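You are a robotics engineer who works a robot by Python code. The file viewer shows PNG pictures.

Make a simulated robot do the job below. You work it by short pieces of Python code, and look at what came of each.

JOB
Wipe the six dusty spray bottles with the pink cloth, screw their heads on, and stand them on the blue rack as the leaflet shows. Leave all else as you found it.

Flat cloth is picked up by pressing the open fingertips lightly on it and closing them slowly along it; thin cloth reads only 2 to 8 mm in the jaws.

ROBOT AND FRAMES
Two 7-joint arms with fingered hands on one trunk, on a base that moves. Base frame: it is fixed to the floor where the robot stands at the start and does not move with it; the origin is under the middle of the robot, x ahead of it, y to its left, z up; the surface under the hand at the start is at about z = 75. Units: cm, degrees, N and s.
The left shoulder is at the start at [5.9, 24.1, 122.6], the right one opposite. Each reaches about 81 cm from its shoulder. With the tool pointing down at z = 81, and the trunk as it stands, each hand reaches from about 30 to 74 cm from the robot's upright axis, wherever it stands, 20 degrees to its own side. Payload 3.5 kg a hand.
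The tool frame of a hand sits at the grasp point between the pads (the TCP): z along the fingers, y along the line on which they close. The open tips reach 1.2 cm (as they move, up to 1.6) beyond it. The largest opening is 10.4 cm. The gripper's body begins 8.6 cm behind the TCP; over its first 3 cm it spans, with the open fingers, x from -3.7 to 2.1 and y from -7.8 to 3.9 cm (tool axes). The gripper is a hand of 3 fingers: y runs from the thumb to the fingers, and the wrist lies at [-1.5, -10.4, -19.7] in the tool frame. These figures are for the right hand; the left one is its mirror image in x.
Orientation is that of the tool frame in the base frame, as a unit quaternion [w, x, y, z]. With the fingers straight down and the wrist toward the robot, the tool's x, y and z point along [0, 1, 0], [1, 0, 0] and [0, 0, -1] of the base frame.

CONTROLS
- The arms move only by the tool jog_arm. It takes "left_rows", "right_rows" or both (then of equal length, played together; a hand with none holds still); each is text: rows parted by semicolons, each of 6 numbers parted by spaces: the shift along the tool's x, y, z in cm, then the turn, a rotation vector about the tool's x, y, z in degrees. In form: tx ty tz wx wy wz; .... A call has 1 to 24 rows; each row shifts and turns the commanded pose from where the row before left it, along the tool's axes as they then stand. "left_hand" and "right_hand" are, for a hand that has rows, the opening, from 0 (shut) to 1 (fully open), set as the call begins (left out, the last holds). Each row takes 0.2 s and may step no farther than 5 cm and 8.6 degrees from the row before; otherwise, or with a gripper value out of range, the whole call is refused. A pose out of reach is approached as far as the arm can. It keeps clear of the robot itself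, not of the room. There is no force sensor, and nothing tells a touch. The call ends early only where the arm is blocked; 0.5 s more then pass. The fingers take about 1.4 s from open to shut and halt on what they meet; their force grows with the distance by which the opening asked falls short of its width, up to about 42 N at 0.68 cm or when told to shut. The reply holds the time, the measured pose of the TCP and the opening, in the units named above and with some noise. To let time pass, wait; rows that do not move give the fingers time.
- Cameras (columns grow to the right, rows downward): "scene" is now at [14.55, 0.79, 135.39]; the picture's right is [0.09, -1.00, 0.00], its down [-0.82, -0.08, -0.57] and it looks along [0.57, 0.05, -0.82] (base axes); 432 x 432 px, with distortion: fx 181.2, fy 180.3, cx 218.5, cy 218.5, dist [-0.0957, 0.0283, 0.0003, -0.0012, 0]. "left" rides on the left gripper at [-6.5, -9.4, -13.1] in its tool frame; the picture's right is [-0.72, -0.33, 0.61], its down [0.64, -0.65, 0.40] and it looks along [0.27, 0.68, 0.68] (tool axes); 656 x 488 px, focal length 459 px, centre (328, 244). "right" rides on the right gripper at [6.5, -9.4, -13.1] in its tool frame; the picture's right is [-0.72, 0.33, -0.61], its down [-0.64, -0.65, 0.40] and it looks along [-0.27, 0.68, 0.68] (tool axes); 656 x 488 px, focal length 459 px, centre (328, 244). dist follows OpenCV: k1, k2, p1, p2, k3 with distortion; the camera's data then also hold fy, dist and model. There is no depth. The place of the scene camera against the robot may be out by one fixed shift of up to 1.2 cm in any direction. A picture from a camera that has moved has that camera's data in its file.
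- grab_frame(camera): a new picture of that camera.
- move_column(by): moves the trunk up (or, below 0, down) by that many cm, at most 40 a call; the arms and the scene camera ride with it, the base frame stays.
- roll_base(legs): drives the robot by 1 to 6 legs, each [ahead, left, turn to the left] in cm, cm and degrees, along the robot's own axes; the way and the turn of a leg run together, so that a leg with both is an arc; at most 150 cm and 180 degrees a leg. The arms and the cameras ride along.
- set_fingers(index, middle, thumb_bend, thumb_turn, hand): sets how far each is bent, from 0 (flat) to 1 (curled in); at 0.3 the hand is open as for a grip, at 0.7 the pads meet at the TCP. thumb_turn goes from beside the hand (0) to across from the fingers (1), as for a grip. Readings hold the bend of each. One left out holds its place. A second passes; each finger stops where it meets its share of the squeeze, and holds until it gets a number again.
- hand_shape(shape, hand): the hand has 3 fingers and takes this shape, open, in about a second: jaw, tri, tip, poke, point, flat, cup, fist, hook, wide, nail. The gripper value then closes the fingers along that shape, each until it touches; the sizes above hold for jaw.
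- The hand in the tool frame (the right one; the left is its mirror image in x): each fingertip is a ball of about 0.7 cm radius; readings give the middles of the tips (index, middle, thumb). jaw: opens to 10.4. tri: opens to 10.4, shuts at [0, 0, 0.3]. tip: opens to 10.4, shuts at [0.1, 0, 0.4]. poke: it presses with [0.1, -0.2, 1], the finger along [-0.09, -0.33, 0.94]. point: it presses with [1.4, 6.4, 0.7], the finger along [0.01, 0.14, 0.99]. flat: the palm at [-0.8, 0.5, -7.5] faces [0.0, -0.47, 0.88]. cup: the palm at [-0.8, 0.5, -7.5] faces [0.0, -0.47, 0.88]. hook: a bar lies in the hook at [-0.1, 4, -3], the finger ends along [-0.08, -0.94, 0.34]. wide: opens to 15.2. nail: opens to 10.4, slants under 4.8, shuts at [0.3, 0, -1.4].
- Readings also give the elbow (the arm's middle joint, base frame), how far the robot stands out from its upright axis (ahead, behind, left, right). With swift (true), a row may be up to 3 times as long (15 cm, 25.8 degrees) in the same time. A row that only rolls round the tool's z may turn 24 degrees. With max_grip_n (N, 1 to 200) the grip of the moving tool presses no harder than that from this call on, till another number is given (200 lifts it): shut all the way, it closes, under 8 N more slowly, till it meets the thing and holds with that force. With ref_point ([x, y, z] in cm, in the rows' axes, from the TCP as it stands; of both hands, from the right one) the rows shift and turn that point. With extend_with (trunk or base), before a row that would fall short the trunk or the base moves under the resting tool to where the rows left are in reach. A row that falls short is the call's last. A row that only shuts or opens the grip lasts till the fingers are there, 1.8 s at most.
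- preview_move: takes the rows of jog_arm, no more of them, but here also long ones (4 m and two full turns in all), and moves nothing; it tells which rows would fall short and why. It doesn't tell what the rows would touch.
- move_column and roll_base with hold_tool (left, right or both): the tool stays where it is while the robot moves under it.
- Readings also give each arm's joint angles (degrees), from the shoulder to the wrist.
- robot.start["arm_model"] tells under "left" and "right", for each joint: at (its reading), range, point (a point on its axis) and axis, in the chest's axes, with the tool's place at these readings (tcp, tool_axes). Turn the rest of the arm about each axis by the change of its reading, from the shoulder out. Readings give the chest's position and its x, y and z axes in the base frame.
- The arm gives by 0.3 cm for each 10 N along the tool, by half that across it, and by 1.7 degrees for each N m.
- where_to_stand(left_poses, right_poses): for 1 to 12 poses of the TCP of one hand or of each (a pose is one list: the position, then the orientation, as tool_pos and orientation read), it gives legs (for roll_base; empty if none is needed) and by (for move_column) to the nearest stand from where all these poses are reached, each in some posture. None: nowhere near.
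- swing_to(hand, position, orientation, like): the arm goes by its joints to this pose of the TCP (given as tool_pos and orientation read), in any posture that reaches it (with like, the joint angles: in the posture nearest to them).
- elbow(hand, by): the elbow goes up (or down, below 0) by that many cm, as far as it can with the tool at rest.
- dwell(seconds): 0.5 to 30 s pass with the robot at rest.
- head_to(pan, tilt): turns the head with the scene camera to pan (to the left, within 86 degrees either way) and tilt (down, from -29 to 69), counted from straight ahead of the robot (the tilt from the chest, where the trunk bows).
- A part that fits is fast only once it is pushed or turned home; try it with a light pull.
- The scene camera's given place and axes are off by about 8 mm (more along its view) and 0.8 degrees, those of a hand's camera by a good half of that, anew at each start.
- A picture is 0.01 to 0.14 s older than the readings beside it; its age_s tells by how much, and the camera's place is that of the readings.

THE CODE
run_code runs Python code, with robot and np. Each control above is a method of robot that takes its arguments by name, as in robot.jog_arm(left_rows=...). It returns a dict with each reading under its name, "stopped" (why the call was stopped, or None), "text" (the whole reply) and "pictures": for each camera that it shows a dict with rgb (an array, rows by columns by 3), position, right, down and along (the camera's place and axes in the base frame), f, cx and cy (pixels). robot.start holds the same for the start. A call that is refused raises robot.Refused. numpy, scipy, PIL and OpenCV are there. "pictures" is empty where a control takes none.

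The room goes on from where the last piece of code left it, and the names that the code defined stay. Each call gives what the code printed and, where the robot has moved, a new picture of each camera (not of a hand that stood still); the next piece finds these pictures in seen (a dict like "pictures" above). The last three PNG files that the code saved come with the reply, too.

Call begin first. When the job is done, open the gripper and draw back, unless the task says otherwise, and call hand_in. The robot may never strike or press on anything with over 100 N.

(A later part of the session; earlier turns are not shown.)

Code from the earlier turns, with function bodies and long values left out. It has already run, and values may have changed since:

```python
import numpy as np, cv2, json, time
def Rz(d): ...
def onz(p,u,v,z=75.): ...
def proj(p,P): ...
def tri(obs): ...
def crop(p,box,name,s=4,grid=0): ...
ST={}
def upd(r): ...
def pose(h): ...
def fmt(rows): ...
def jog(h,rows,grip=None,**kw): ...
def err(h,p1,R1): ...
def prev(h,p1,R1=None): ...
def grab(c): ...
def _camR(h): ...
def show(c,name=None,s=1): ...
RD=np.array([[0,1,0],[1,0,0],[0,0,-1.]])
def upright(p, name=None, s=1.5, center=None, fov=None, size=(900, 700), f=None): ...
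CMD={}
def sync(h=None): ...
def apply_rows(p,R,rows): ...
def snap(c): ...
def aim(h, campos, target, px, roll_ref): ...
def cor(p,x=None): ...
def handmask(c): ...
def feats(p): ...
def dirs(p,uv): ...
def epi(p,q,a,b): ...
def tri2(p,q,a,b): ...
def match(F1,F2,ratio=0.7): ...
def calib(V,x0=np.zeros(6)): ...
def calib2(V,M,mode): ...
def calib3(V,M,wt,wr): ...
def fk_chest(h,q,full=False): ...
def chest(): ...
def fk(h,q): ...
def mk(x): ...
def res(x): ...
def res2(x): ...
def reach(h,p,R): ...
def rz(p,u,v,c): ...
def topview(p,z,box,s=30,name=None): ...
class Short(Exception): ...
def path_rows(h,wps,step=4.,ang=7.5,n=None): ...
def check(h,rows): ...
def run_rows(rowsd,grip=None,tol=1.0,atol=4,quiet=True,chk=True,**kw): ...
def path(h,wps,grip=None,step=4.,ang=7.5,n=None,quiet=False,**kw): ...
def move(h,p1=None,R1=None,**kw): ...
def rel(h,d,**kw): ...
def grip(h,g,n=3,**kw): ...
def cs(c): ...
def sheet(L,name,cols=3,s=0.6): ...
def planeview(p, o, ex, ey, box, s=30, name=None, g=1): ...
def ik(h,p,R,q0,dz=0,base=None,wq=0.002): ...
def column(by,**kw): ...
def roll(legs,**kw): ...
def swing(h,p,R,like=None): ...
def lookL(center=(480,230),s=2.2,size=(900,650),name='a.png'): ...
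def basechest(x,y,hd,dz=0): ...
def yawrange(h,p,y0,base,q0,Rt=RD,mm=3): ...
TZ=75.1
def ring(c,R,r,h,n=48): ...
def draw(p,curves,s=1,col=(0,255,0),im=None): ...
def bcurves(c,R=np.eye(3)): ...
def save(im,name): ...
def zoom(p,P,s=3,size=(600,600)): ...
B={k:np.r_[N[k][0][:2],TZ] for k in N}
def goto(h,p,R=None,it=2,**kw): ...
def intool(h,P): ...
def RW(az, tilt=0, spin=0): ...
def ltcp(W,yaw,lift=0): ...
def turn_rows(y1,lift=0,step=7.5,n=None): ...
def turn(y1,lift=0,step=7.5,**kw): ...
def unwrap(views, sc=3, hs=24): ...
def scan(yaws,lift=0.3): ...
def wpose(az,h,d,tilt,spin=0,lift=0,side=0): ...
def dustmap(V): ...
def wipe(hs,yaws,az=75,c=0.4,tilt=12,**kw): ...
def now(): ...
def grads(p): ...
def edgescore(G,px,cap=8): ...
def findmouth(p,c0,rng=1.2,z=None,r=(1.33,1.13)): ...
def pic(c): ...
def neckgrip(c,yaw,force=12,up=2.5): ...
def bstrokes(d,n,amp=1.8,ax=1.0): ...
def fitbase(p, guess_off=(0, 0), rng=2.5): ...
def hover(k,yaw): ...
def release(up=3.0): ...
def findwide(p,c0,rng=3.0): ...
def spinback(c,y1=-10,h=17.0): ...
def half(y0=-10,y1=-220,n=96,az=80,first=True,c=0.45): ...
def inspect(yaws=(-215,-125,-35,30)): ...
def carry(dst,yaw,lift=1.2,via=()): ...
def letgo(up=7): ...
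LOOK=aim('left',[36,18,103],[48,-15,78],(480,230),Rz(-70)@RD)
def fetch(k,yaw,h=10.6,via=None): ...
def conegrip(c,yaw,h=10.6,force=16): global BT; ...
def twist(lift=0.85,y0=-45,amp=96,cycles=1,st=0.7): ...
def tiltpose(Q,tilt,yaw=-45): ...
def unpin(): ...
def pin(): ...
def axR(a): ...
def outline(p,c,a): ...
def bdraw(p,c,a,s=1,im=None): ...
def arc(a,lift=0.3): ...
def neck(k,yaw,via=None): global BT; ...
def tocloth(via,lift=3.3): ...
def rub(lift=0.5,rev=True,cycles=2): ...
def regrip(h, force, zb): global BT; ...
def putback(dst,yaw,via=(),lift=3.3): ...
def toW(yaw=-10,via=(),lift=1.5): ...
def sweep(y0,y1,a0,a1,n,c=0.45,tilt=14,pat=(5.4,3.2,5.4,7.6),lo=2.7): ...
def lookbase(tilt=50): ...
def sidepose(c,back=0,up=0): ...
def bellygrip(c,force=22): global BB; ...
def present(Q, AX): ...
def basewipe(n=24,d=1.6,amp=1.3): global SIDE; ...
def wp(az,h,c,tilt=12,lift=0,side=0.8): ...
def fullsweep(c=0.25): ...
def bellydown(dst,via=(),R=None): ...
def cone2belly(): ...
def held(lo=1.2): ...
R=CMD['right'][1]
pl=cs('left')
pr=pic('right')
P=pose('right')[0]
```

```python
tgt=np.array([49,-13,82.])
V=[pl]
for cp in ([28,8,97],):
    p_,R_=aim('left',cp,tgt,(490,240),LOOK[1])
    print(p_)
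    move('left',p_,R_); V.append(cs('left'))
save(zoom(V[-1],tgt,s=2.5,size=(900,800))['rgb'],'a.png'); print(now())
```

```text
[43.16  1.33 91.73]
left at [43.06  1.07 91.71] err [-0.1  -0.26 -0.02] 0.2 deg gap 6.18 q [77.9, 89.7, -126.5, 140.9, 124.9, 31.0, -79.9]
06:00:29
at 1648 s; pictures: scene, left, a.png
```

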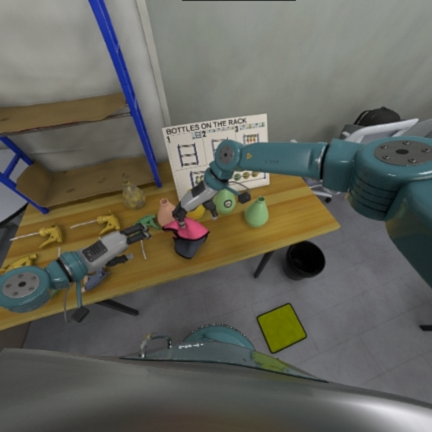

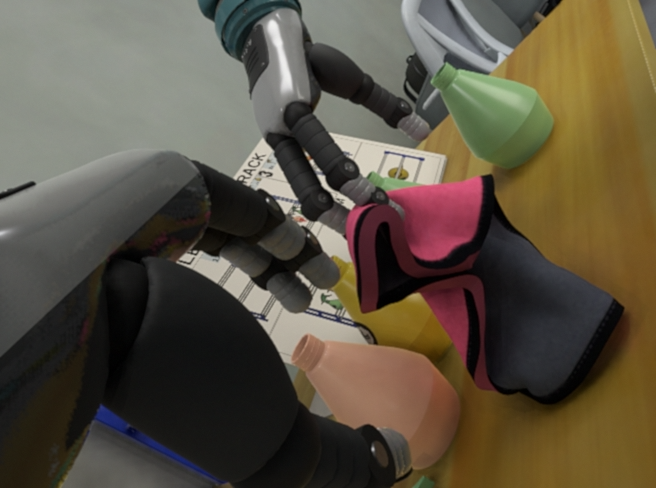

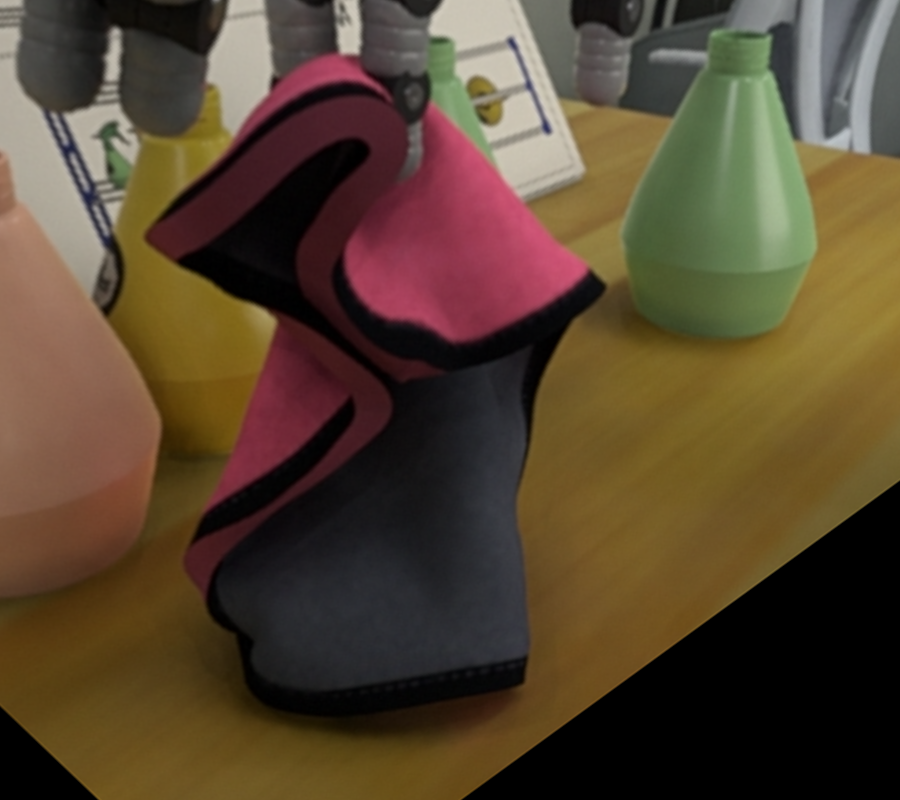

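```python
p2=V[-1]
for a,b in [((555,264),(624,308)),((463,168),(493,176)),((359,261),(363,312)),((466,336),(478,388)),((515,342),(550,403)),((448,232),(470,265)),((445,215),(470,245))]:
    print(a,tri([(pl,*a),(p2,*b)]))
print(pose('right')[0]+np.array(ST['right_fingertips'])@pose('right')[1].T)
```

```text
(555, 264) (array([42.76, -9.44, 77.31]), [0.17, 0.17])
(463, 168) (array([ 44.74, -14.11,  85.89]), [0.42, 0.42])
(359, 261) (array([51.81, -5.61, 88.1 ]), [0.06, 0.06])
(466, 336) (array([48.72, -3.44, 80.66]), [0.46, 0.46])
(515, 342) (array([46.79, -4.1 , 77.4 ]), [0.32, 0.32])
(448, 232) (array([47.23, -9.55, 84.35]), [0.25, 0.25])
(445, 215) (array([ 47.02, -10.73,  84.9 ]), [0.18, 0.18])
[[ 49.09 -10.81  89.64]
 [ 50.75 -10.55  89.63]
 [ 50.51 -20.49  89.78]]
at 1648 s; pictures: none, as the robot has not moved
```

```python
R=CMD['right'][1]
path('right',[([50.5,-19.5,86],R)],step=2)
a=cs('left')
path('right',[([50.5,-23,80.5],R)],step=2)
b=cs('left'); pr=pic('right')
sheet([zoom(a,[48,-14,80],s=2,size=(650,600)),zoom(b,[48,-14,80],s=2,size=(650,600))],'a.png',cols=2,s=1); print(now())
```

```text
right at [ 50.55 -19.63  86.02] err [ 0.05 -0.13  0.02] 0.2 deg gap 8.21 q [86.0, 3.7, -108.7, 58.3, -50.4, 51.2, 105.7]
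right at [ 50.61 -23.2   80.56] err [ 0.11 -0.2   0.06] 0.0 deg gap 8.45 q [78.8, 4.4, -107.7, 49.6, -50.0, 53.1, 95.5]
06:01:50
at 1654 s; pictures: scene, right, a.png
```

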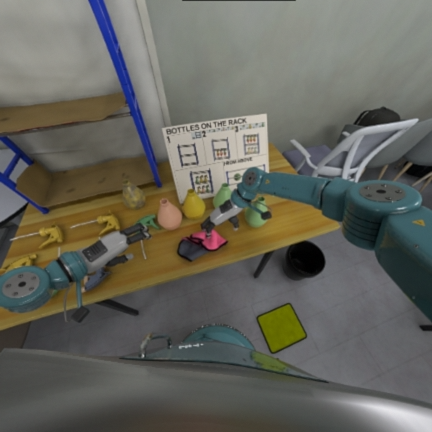

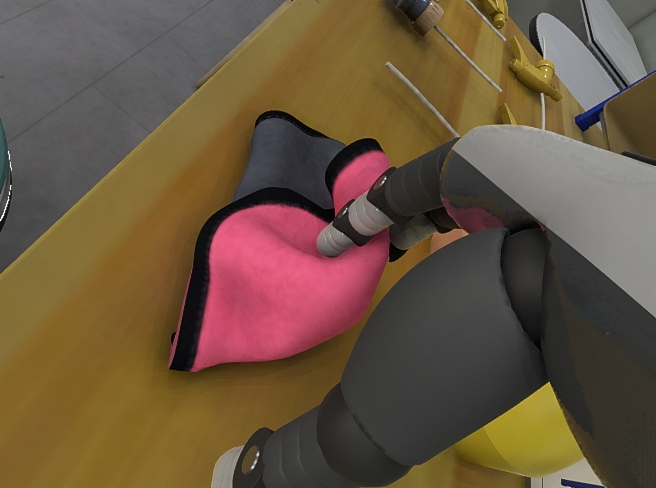

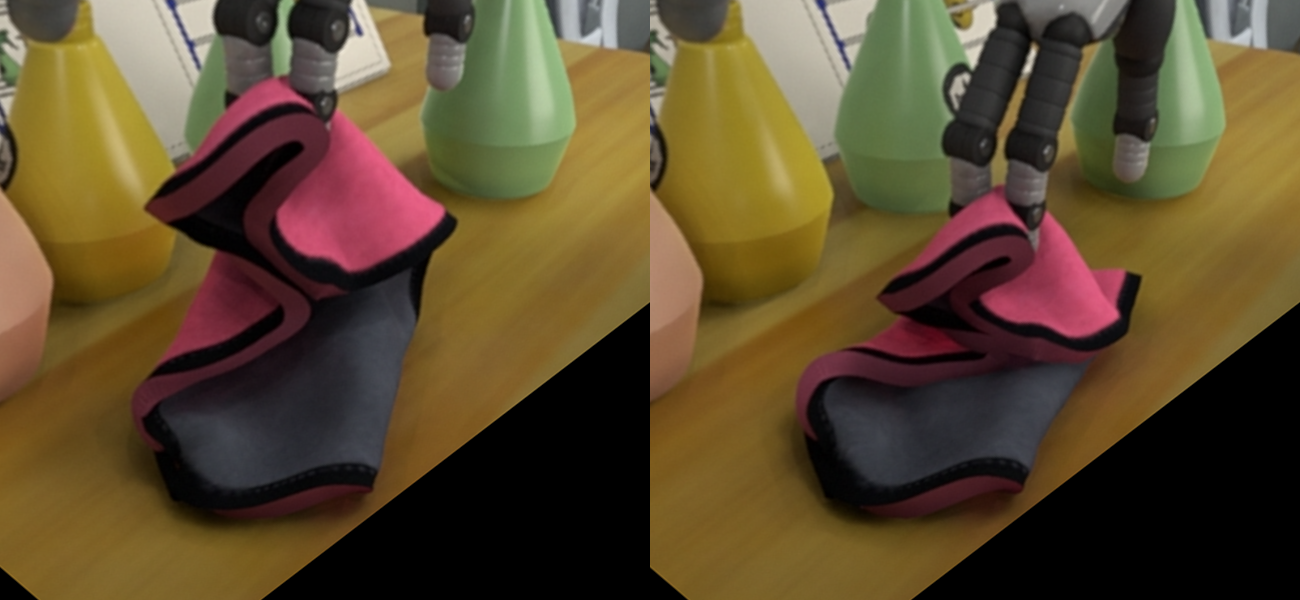

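```python
R=CMD['right'][1]
path('right',[([50.5,-23,79],R)],step=2)
r=upd(robot.set_fingers(hand='right',index=0.25,middle=0.62)); print(ST['right_fingertips'],ST['right_bend'])
a=cs('left')
path('right',[([50.5,-23,85],R)],step=2)
b=cs('left'); pr=pic('right')
sheet([zoom(a,[48,-14,80],s=2,size=(650,600)),zoom(b,[48,-14,80],s=2,size=(650,600))],'a.png',cols=2,s=1); print(now())
```

```text
right at [ 50.53 -22.97  79.01] err [0.03 0.03 0.01] 0.0 deg gap 8.35 q [76.7, 2.8, -107.5, 45.8, -49.9, 53.4, 93.3]
[[0.75, 6.53, 0.12], [-1.1, 1.8, 0.31], [0.0, -4.96, 0.28]] [0.26, 0.62, 0.38, 0.98]
right at [ 50.49 -23.07  84.9 ] err [-0.01 -0.07 -0.1 ] 0.2 deg gap 10.14 q [84.7, 7.7, -108.0, 58.6, -50.5, 52.7, 101.9]
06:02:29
at 1659 s; pictures: scene, right, a.png
```

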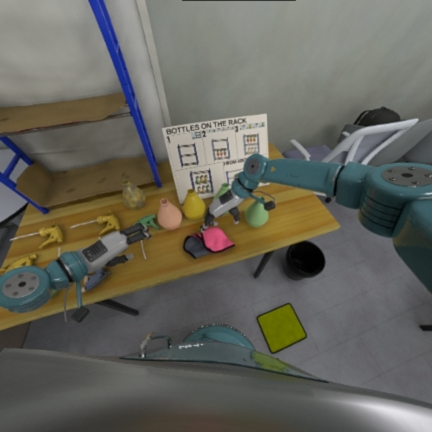

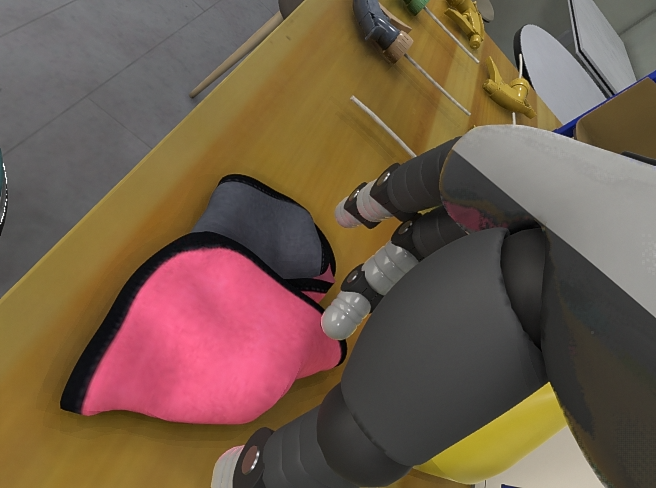

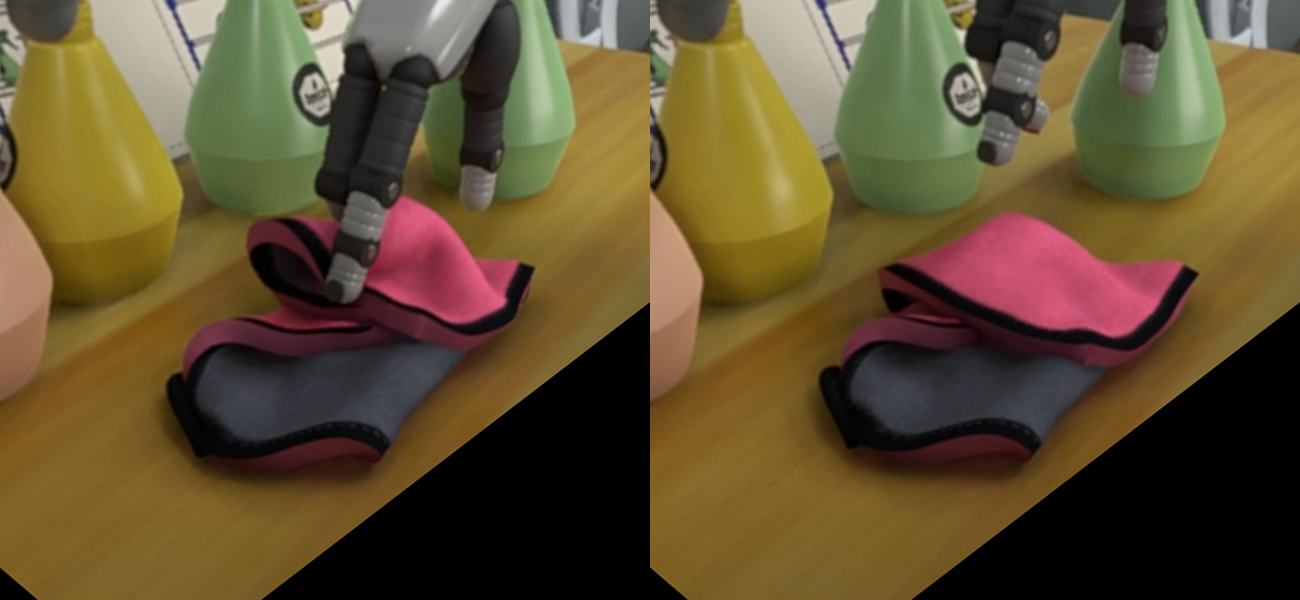

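```python
R=CMD['right'][1]
path('right',[([48,-24,93],R)],step=3,grip=0.85)
pr=cs('right'); topview(pr,76,(36,60,-32,0),30,'b.png')
move('left',*LOOK)
column(20); swing('right',[46,-26,112],Rz(70)@RD,like=[60,24,-66,88,80,-66,-31]); column(-20)
pr2=cs('right'); save(pr2['rgb'],'a.png'); print(now())
```

```text
right at [ 47.98 -23.99  92.89] err [-0.02  0.01 -0.11] 0.3 deg gap 8.71 q [95.9, 16.7, -108.5, 78.1, -51.0, 51.4, 113.0]
left at [46.43  7.42 93.85] err [-0.1  -0.17 -0.04] 0.3 deg gap 6.18 q [103.4, 97.8, -125.0, 120.8, 136.5, -27.0, -76.0]
chest [3.91, -12.99, 142.76] [0.9649, -0.262, -0.0178] L [ 46.48   7.48 113.86] R [ 48.12 -24.01 113.01]
right swung to [ 46.02 -25.89 111.95] (array([ 0.02,  0.11, -0.05]), np.float64(0.25866892054015744)) [59.6, 23.6, -65.1, 88.5, 79.4, -66.6, -31.5]
chest [7.11, -13.86, 122.63] [0.9591, -0.2604, -0.1114] L [46.47  7.52 93.87] R [ 46.07 -25.97  91.91]
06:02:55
at 1673 s; pictures: scene, right, left, b.png, a.png
```

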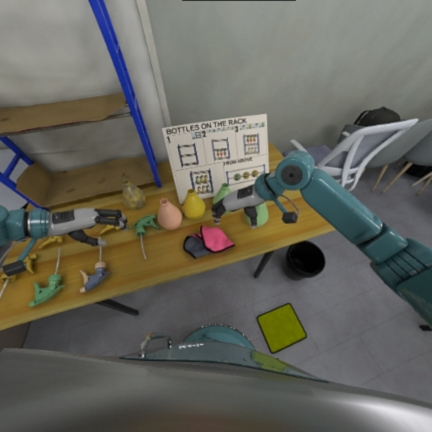

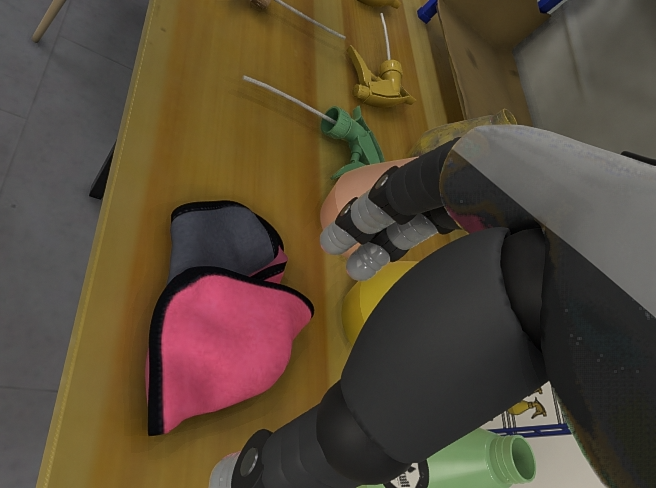

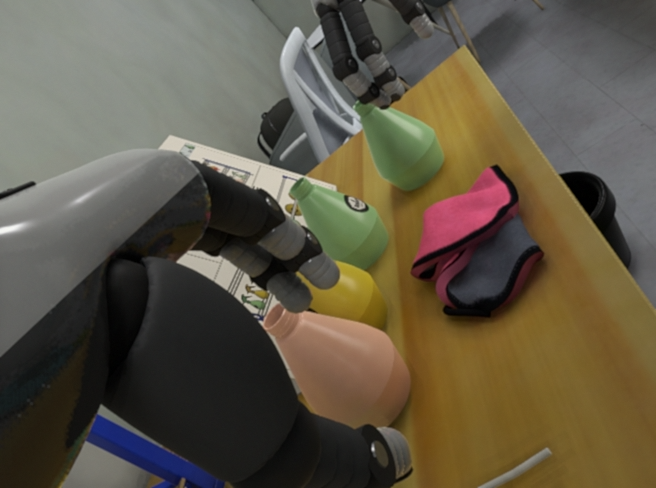

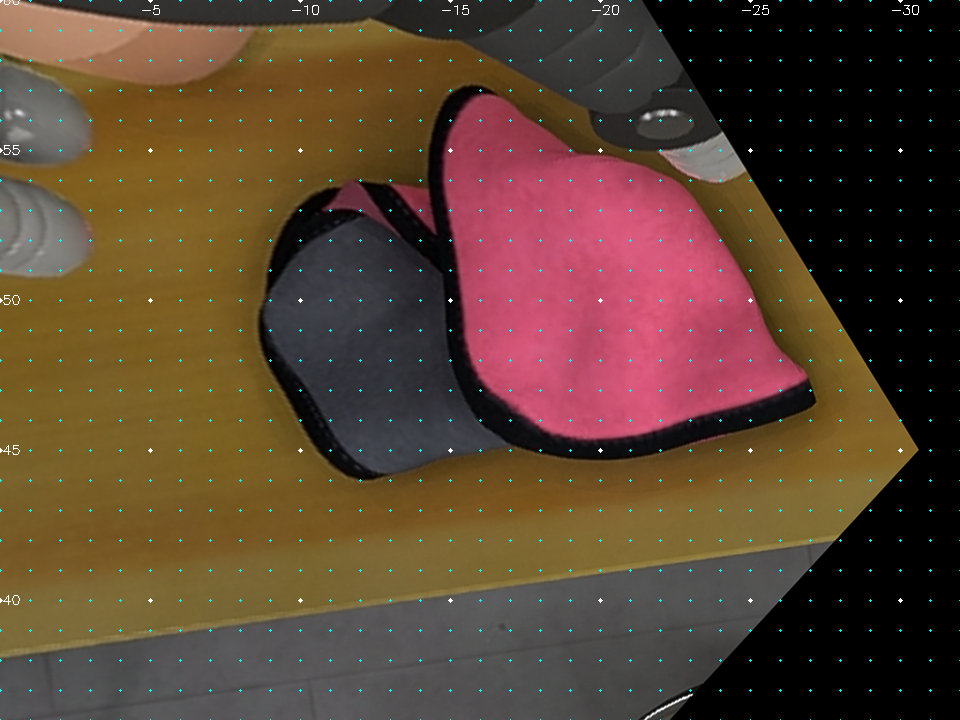

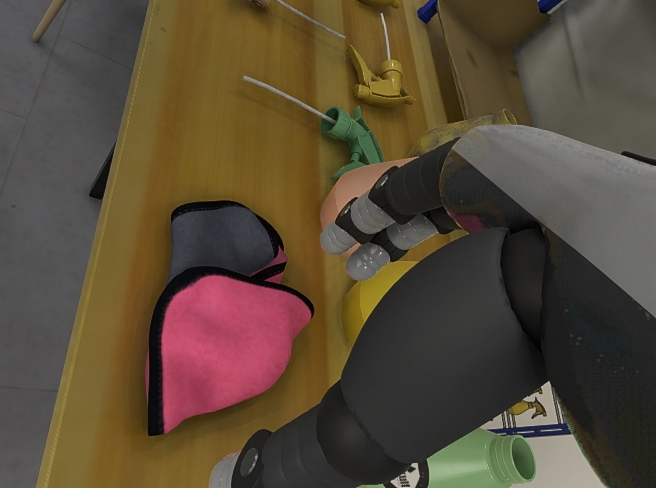

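```python
c0=[]
def walk(o,name,d=0):
    if isinstance(o,dict) and 'rgb' in o and 'position' in o: c0.append((name,o)); return
    if d<2:
        if isinstance(o,dict):
            for k,v in o.items(): walk(v,name+'.'+str(k),d+1)
        elif isinstance(o,(list,tuple)) and len(o)<60:
            for i,v in enumerate(o): walk(v,name+'.%d'%i,d+1)
for k,v in list(globals().items()):
    if not k.startswith('_') and k!='c0': walk(v,k)
walk(robot.start,'start')
ok=[]
for n,p in c0:
    try:
        if (np.array([46,-15,76])-np.array(p['position']))@np.array(p['along'])<3: continue
        u,v=proj(p,[46,-15,76]); H_,W_=p['rgb'].shape[:2]
        if 0<u<W_ and 0<v<H_:
            c=p['rgb'][int(v),int(u)].astype(int)
            if c[0]>140 and c[1]<120 and c[2]>70: ok.append((n,p))
    except Exception as e: pass
print([n for n,p in ok])
ims=[]
for n,p in ok[:12]:
    im=topview(p,76,(36,58,-28,-2),14); cv2.putText(im,n,(5,300),0,0.5,(255,255,255),1); ims.append(im)
sheet(ims,'a.png',cols=4,s=1)
```

```text
['S0', 'A5', 'VR.0', 'CV.0', 'SC', 'VC.0', 'VC.1', 'U1', 'U0', 'r2', 'start.pictures.scene']
at 1673 s; pictures: a.png
```

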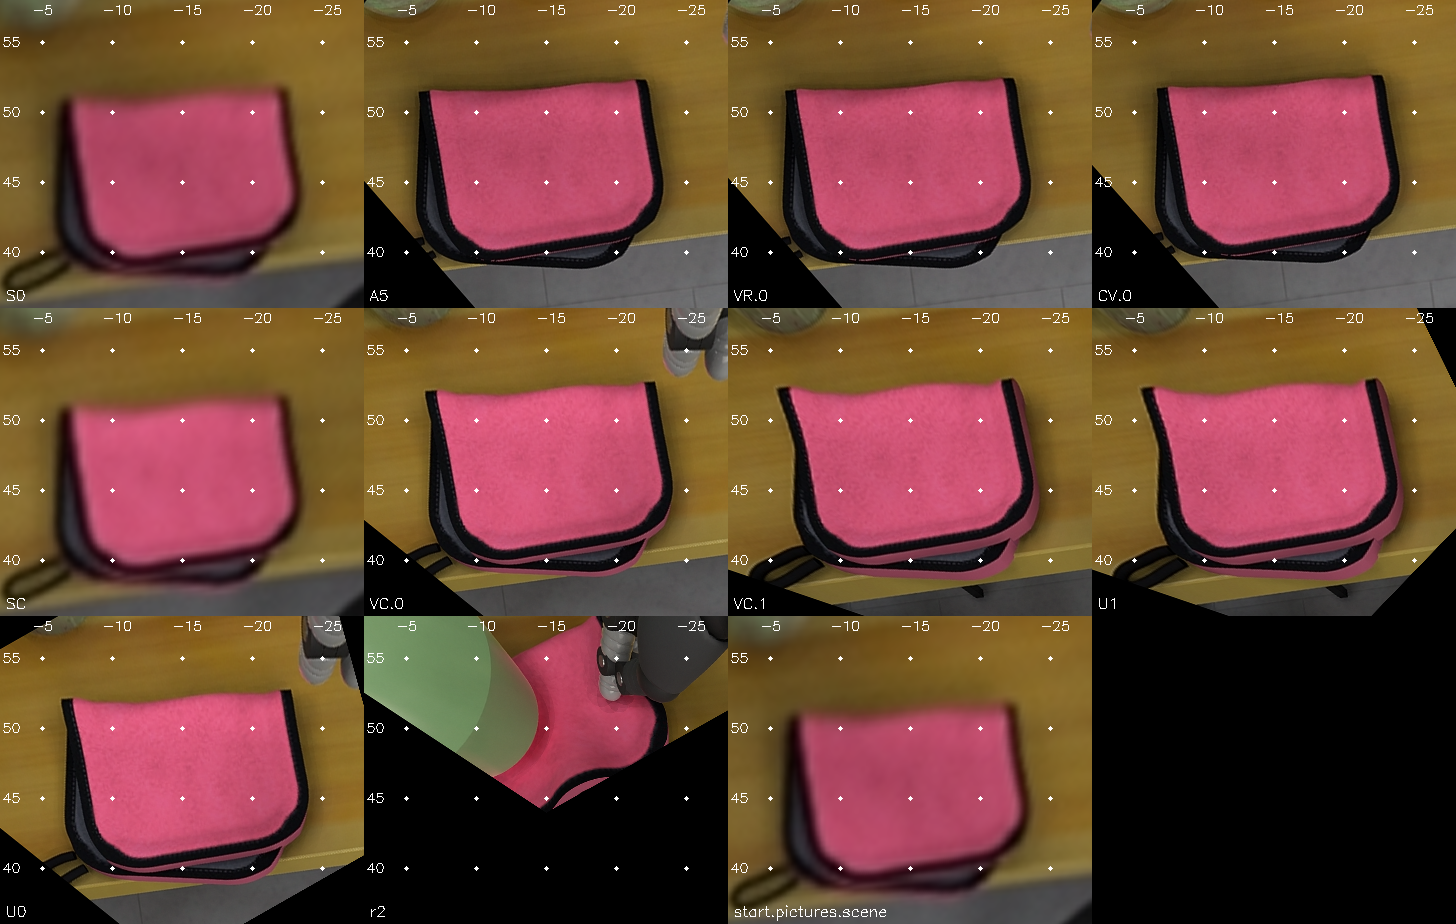

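```python
R=Rz(85)@RD
path('right',[([50,-20.3,84],R)],grip=0.75); sync()
goto('right',[50,-20.3,76.7],R,it=1,step=2)
a=pic('left')
grip('right',0.0,n=10,max_grip_n=30)
b=pic('left')
path('right',[([49,-20.3,88],R)],step=1.5)
c=cs('left')
sheet([zoom(x,[49,-19,80],s=2.2,size=(600,600)) for x in (a,b,c)],'a.png',cols=3,s=0.8); print(now())
```

```text
right at [ 49.98 -20.48  83.97] err [-0.02 -0.18 -0.03] 0.4 deg gap 7.61 q [57.2, 5.7, -59.9, 65.9, 74.7, -70.9, -56.5]
right goto [ 49.99 -20.26  76.7 ] err [-0.01  0.04  0.  ] 0.4 q [53.2, 0.8, -59.9, 51.2, 74.5, -63.9, -68.2]
right gap 1.66 tips [[0.59, 1.38, 0.44], [-1.12, 1.59, 0.41], [0.01, -2.0, 0.34]] bend [0.64, 0.63, 0.62, 1.0]
right at [ 49.06 -20.19  87.81] err [ 0.06  0.11 -0.19] 0.5 deg gap 0.12 q [57.9, 7.6, -57.9, 74.7, 73.3, -75.0, -49.3]
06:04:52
at 1686 s; pictures: scene, right, a.png
```

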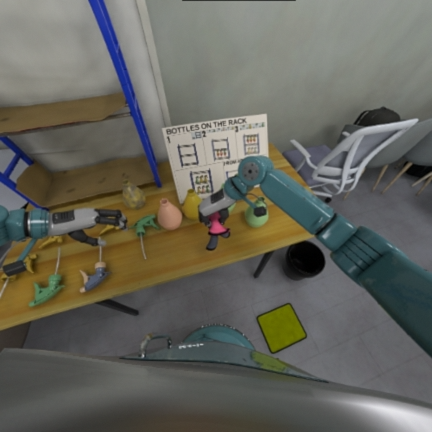

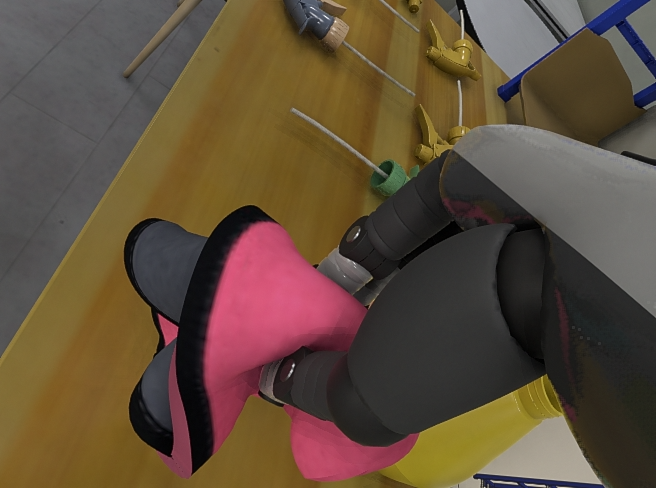

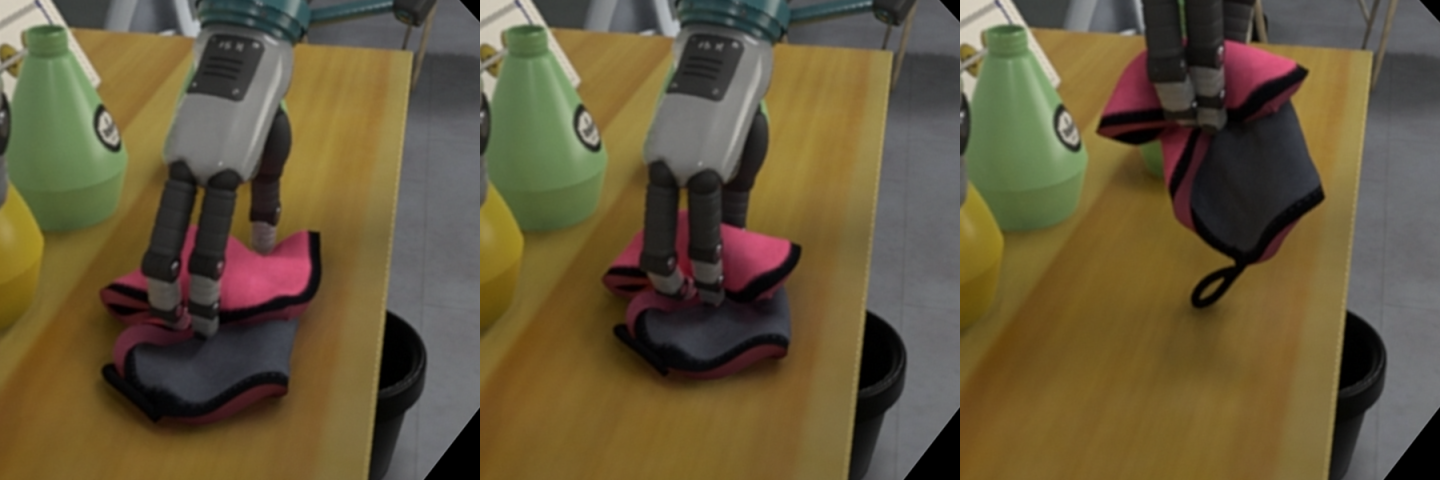

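```python
p_,R_=wp(75,10,5,17); print(p_)
path('right',[(p_+[0,0,3],R_)],ang=6)
c=cs('left'); pr=pic('right')
sheet([zoom(c,p_+[0,0,1],s=2.2,size=(650,600)),pr],'a.png',cols=2,s=1); print(now())
```

```text
[ 47.48 -20.78  85.1 ]
right at [ 47.62 -20.62  88.  ] err [ 0.14  0.16 -0.1 ] 0.5 deg gap 0.0 q [9.0, 12.0, -29.4, 98.9, 59.1, -28.1, 30.6]
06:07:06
at 1698 s; pictures: scene, right, a.png
```

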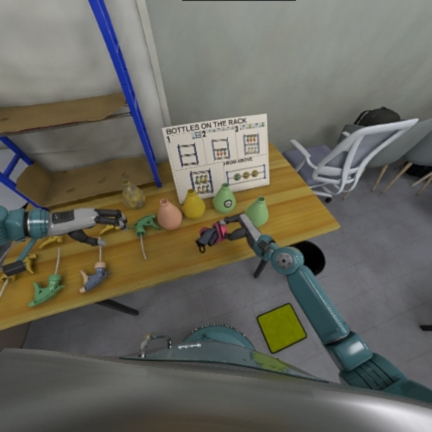

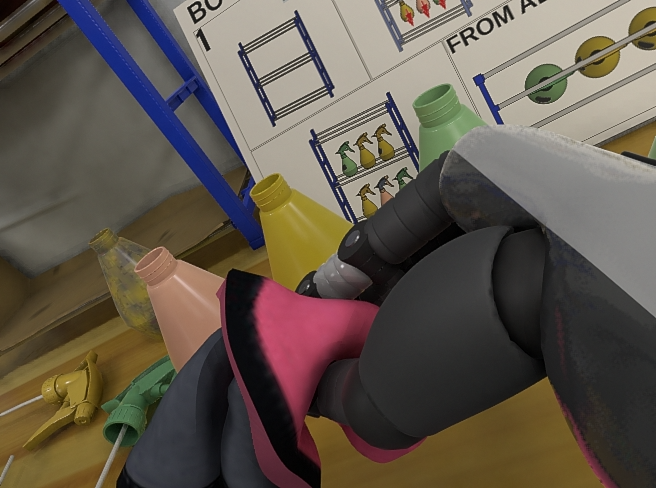

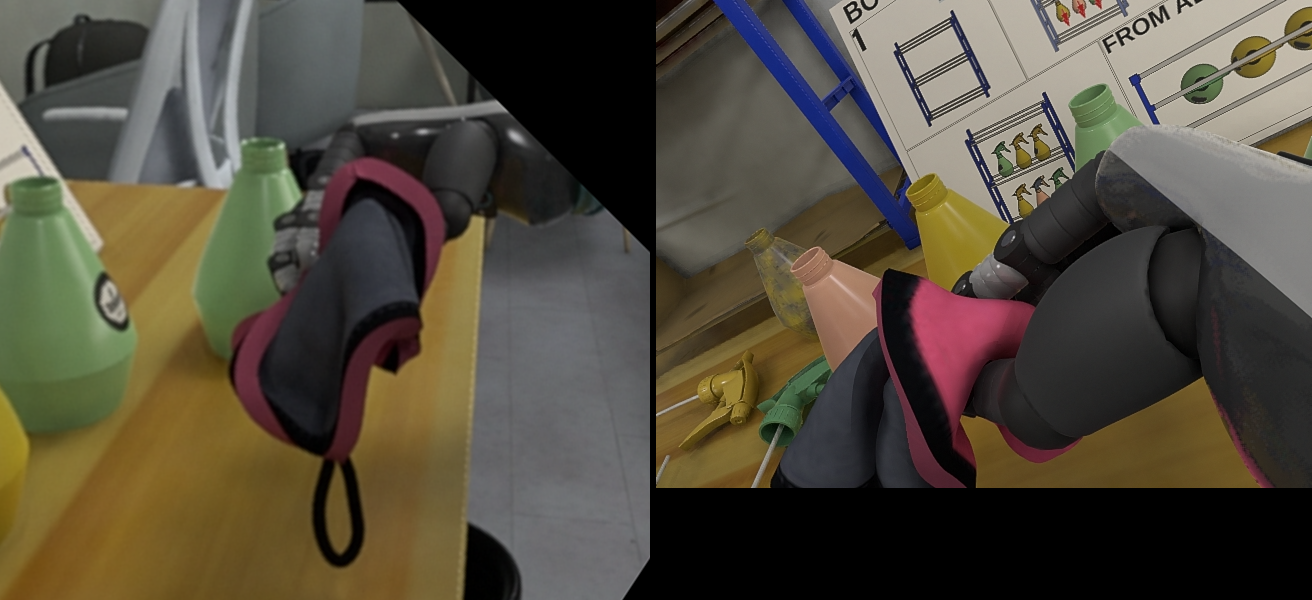

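```python
R_=RW(70,17)
path('right',[([42.5,-29,88],R_)],ang=6)
R=Rz(-10)@RD
path('left',[([55,9,97],R),(B['y1']+[-1,0,20],R)],grip=0.6)
a=cs('left'); c,s_=findwide(a,B['y1'],2.0); print(c,s_)
save(draw(a,bcurves(c),s=1.5),'a.png'); print(now())
```

```text
right at [ 42.55 -28.76  87.84] err [ 0.05  0.24 -0.16] 0.3 deg gap 0.0 q [-0.9, 25.6, -23.8, 108.6, 70.2, -22.7, 27.2]
left at [73.04  9.4  95.09] err [ 0.11 -0.42 -0.01] 0.3 deg gap 6.18 q [56.7, 48.7, -38.9, 79.3, 48.0, -67.8, 22.1]
[73.65 10.   75.1 ] 14.935067050260823
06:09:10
at 1709 s; pictures: scene, right, left, a.png
```

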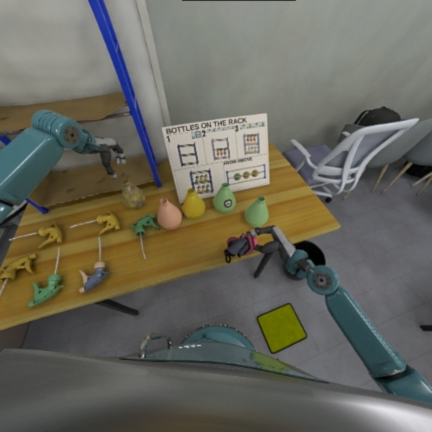

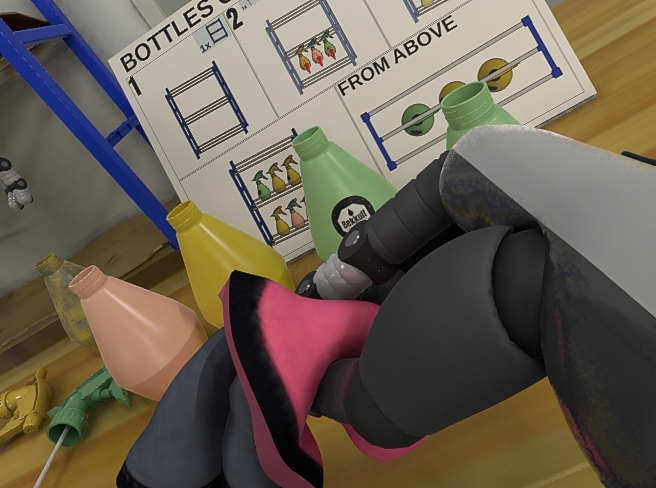

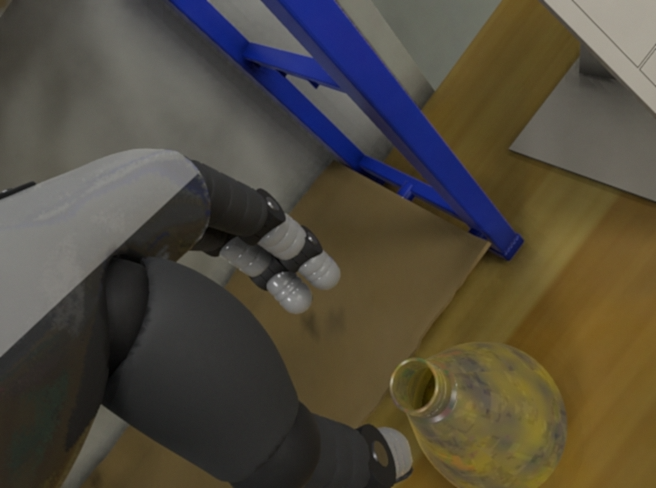

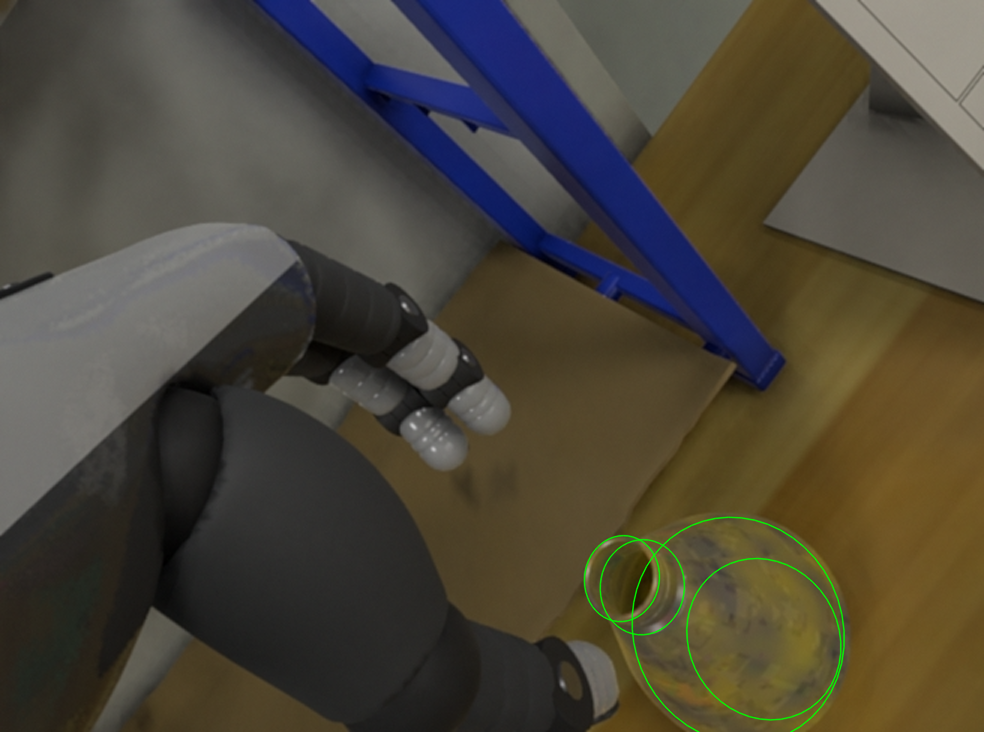

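```python
RK1=a; B['y1']=c
a=neck('y1',-10); RK2=a
toW(-10,via=[(62,9),(53,6),(49,0)],lift=4.5)
a=pic('left'); save(a['rgb'],'a.png'); print(now(),ST['left_finger_gap'])
```

```text
mouth [73.59  9.94 75.1 ] 15.053094897955706
left gap 1.72 tips [[-0.62, 1.32, 0.34], [1.06, 1.56, 0.4], [0.05, -1.93, 0.35]] bend [0.66, 0.63, 0.62, 1.0]
bottle in tool [ 0.3   0.04 12.47]
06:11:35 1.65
at 1728 s; pictures: scene, left, a.png
```

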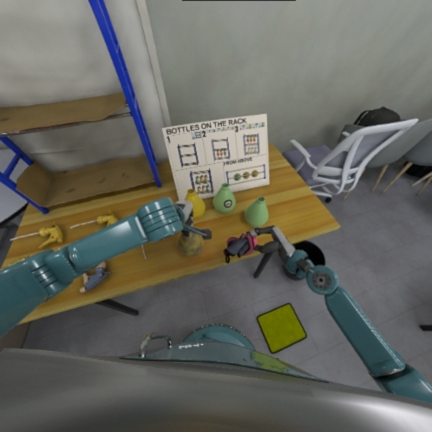

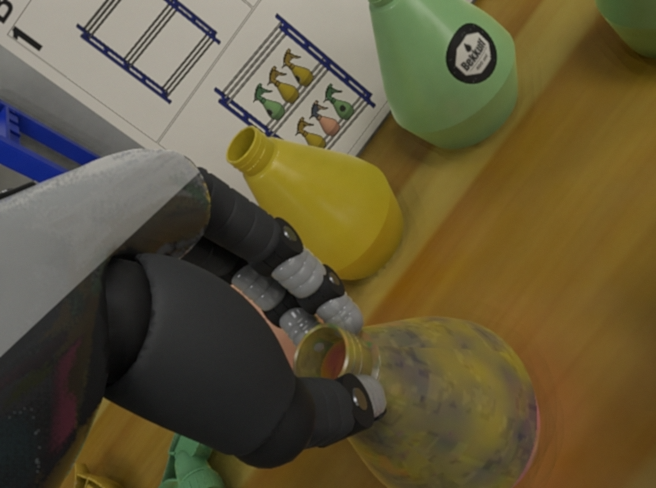

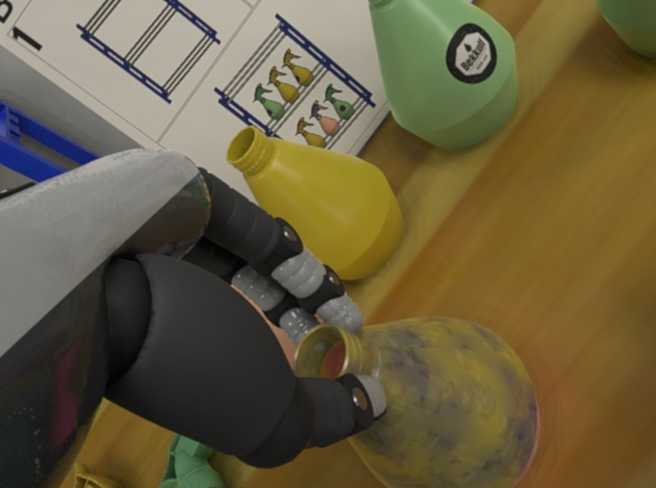

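```python
im=regrip(10.6,16,TZ); held(2.7)
turn(-10,0.15); turn(45,0.15,step=8.4)
move('right',*wp(62,10,8,17),quiet=True); sync(); turn(45,0.0)
move('right',*wp(61,8,0.5,17),step=1.5,quiet=True); held(2.7)
a=pic('left');b=pic('right'); sheet([a,b],'a.png',cols=2,s=1); print(now(),ST['left_finger_gap'],ST['right_finger_gap'])
```

```text
left gap 2.9 tips [[-0.58, 2.36, 0.4], [1.11, 2.18, 0.39], [0.03, -2.4, 0.27]] bend [0.58, 0.58, 0.58, 1.0]
left gap 5.02 tips [[-0.64, 3.4, 0.36], [1.07, 3.31, 0.46], [0.02, -3.37, 0.33]] bend [0.5, 0.5, 0.51, 1.0]
mouth [ 49.36 -11.56  75.1 ] 13.98139521341945
left gap 3.16 tips [[-0.73, 2.4, 0.39], [1.19, 2.26, 0.41], [-0.03, -2.45, 0.35]] bend [0.57, 0.58, 0.57, 1.0]
bottle in tool [ 0.05  0.14 10.8 ]
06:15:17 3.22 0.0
at 1752 s; pictures: scene, right, left, a.png
```

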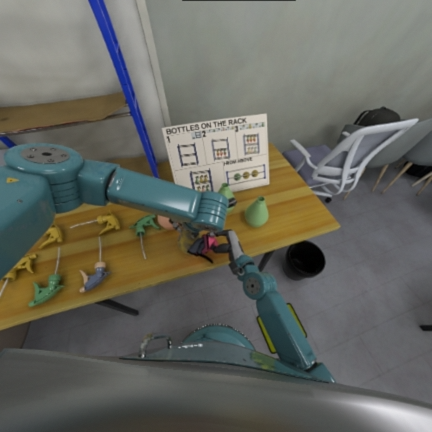

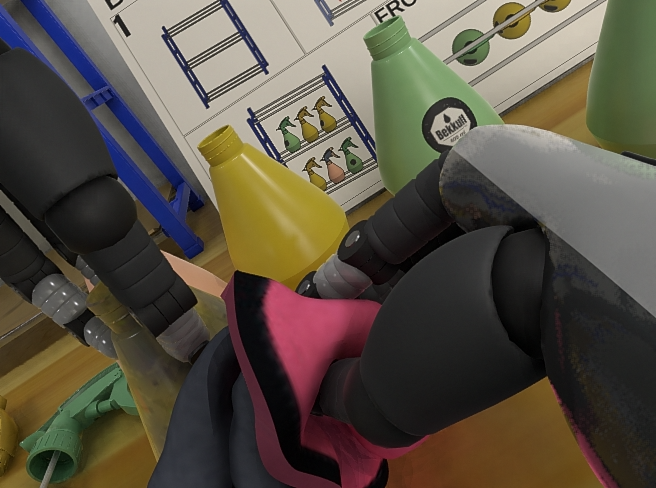

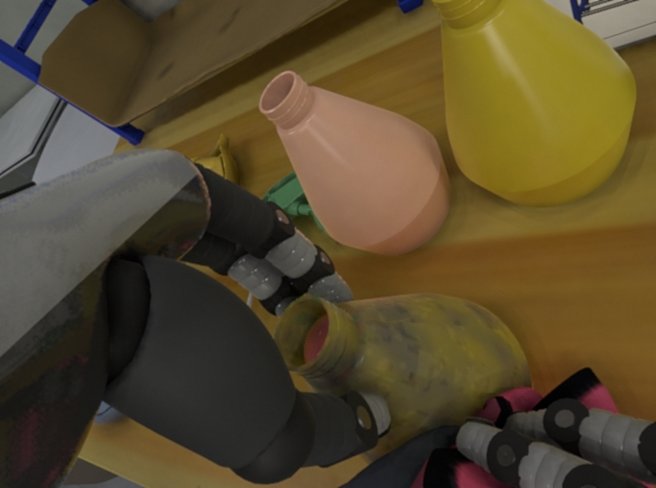

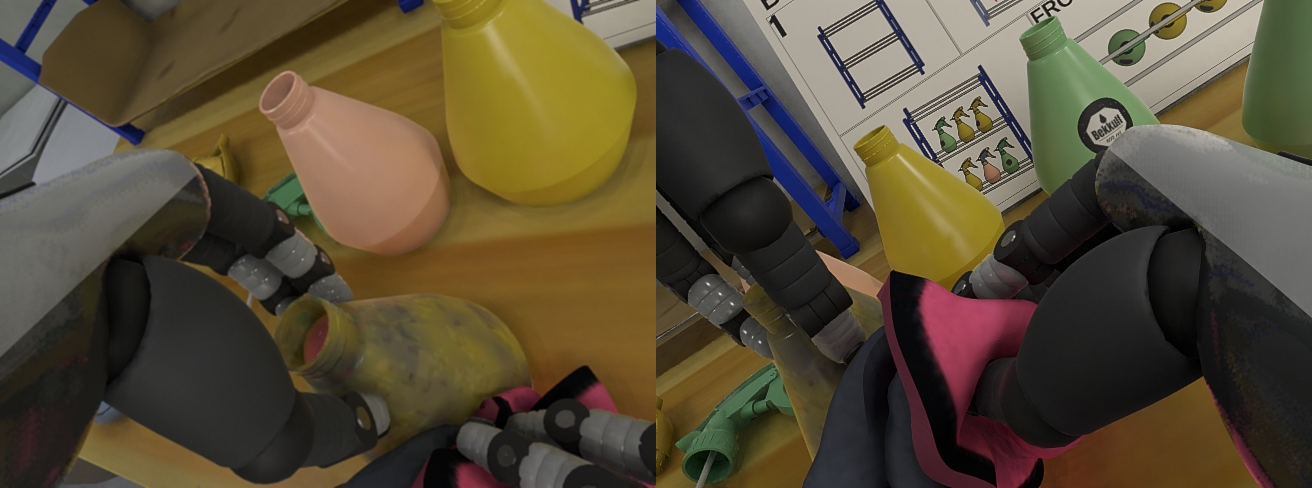

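```python
kw=dict(c=0.35,tilt=17,pat=(5.7,3.3,5.7,8.0))
sweep(45,40,60,61,12,**kw); sweep(40,-67,61,75.8,48,**kw)
a=pic('left');b=pic('right'); sheet([a,b],'a.png',cols=2,s=1); print(now())
```

```text
t 1760.5 Rerr [-0.29 -0.3   0.16] Lerr [0.17 0.05 0.29] L 3.11 [[-0.68, 2.4, 0.43], [1.08, 2.2, 0.45], [-0.15, -2.37, 0.28]] R 0.0 [[0.66, 0.03, 0.28], [-1.17, 1.09, 0.73], [-1.29, -1.29, 0.1]]
t 1766.5 Rerr [-0.12 -0.61  0.15] Lerr [0.12 0.15 0.25] L 3.1 [[-0.68, 2.4, 0.43], [1.08, 2.2, 0.45], [0.05, -2.27, 0.33]] R 0.0 [[0.66, 0.03, 0.28], [-0.99, 1.01, 0.71], [-1.18, -1.37, 0.16]]
t 1772.4 Rerr [-0.16 -0.52  0.07] Lerr [0.   0.05 0.24] L 3.35 [[-0.6, 2.19, 0.33], [1.07, 2.09, 0.26], [0.01, -2.47, 0.16]] R 0.0 [[0.62, -0.1, 0.3], [-0.99, 1.01, 0.71], [-1.18, -1.37, 0.16]]
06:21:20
at 1773 s; pictures: scene, right, left, a.png
```

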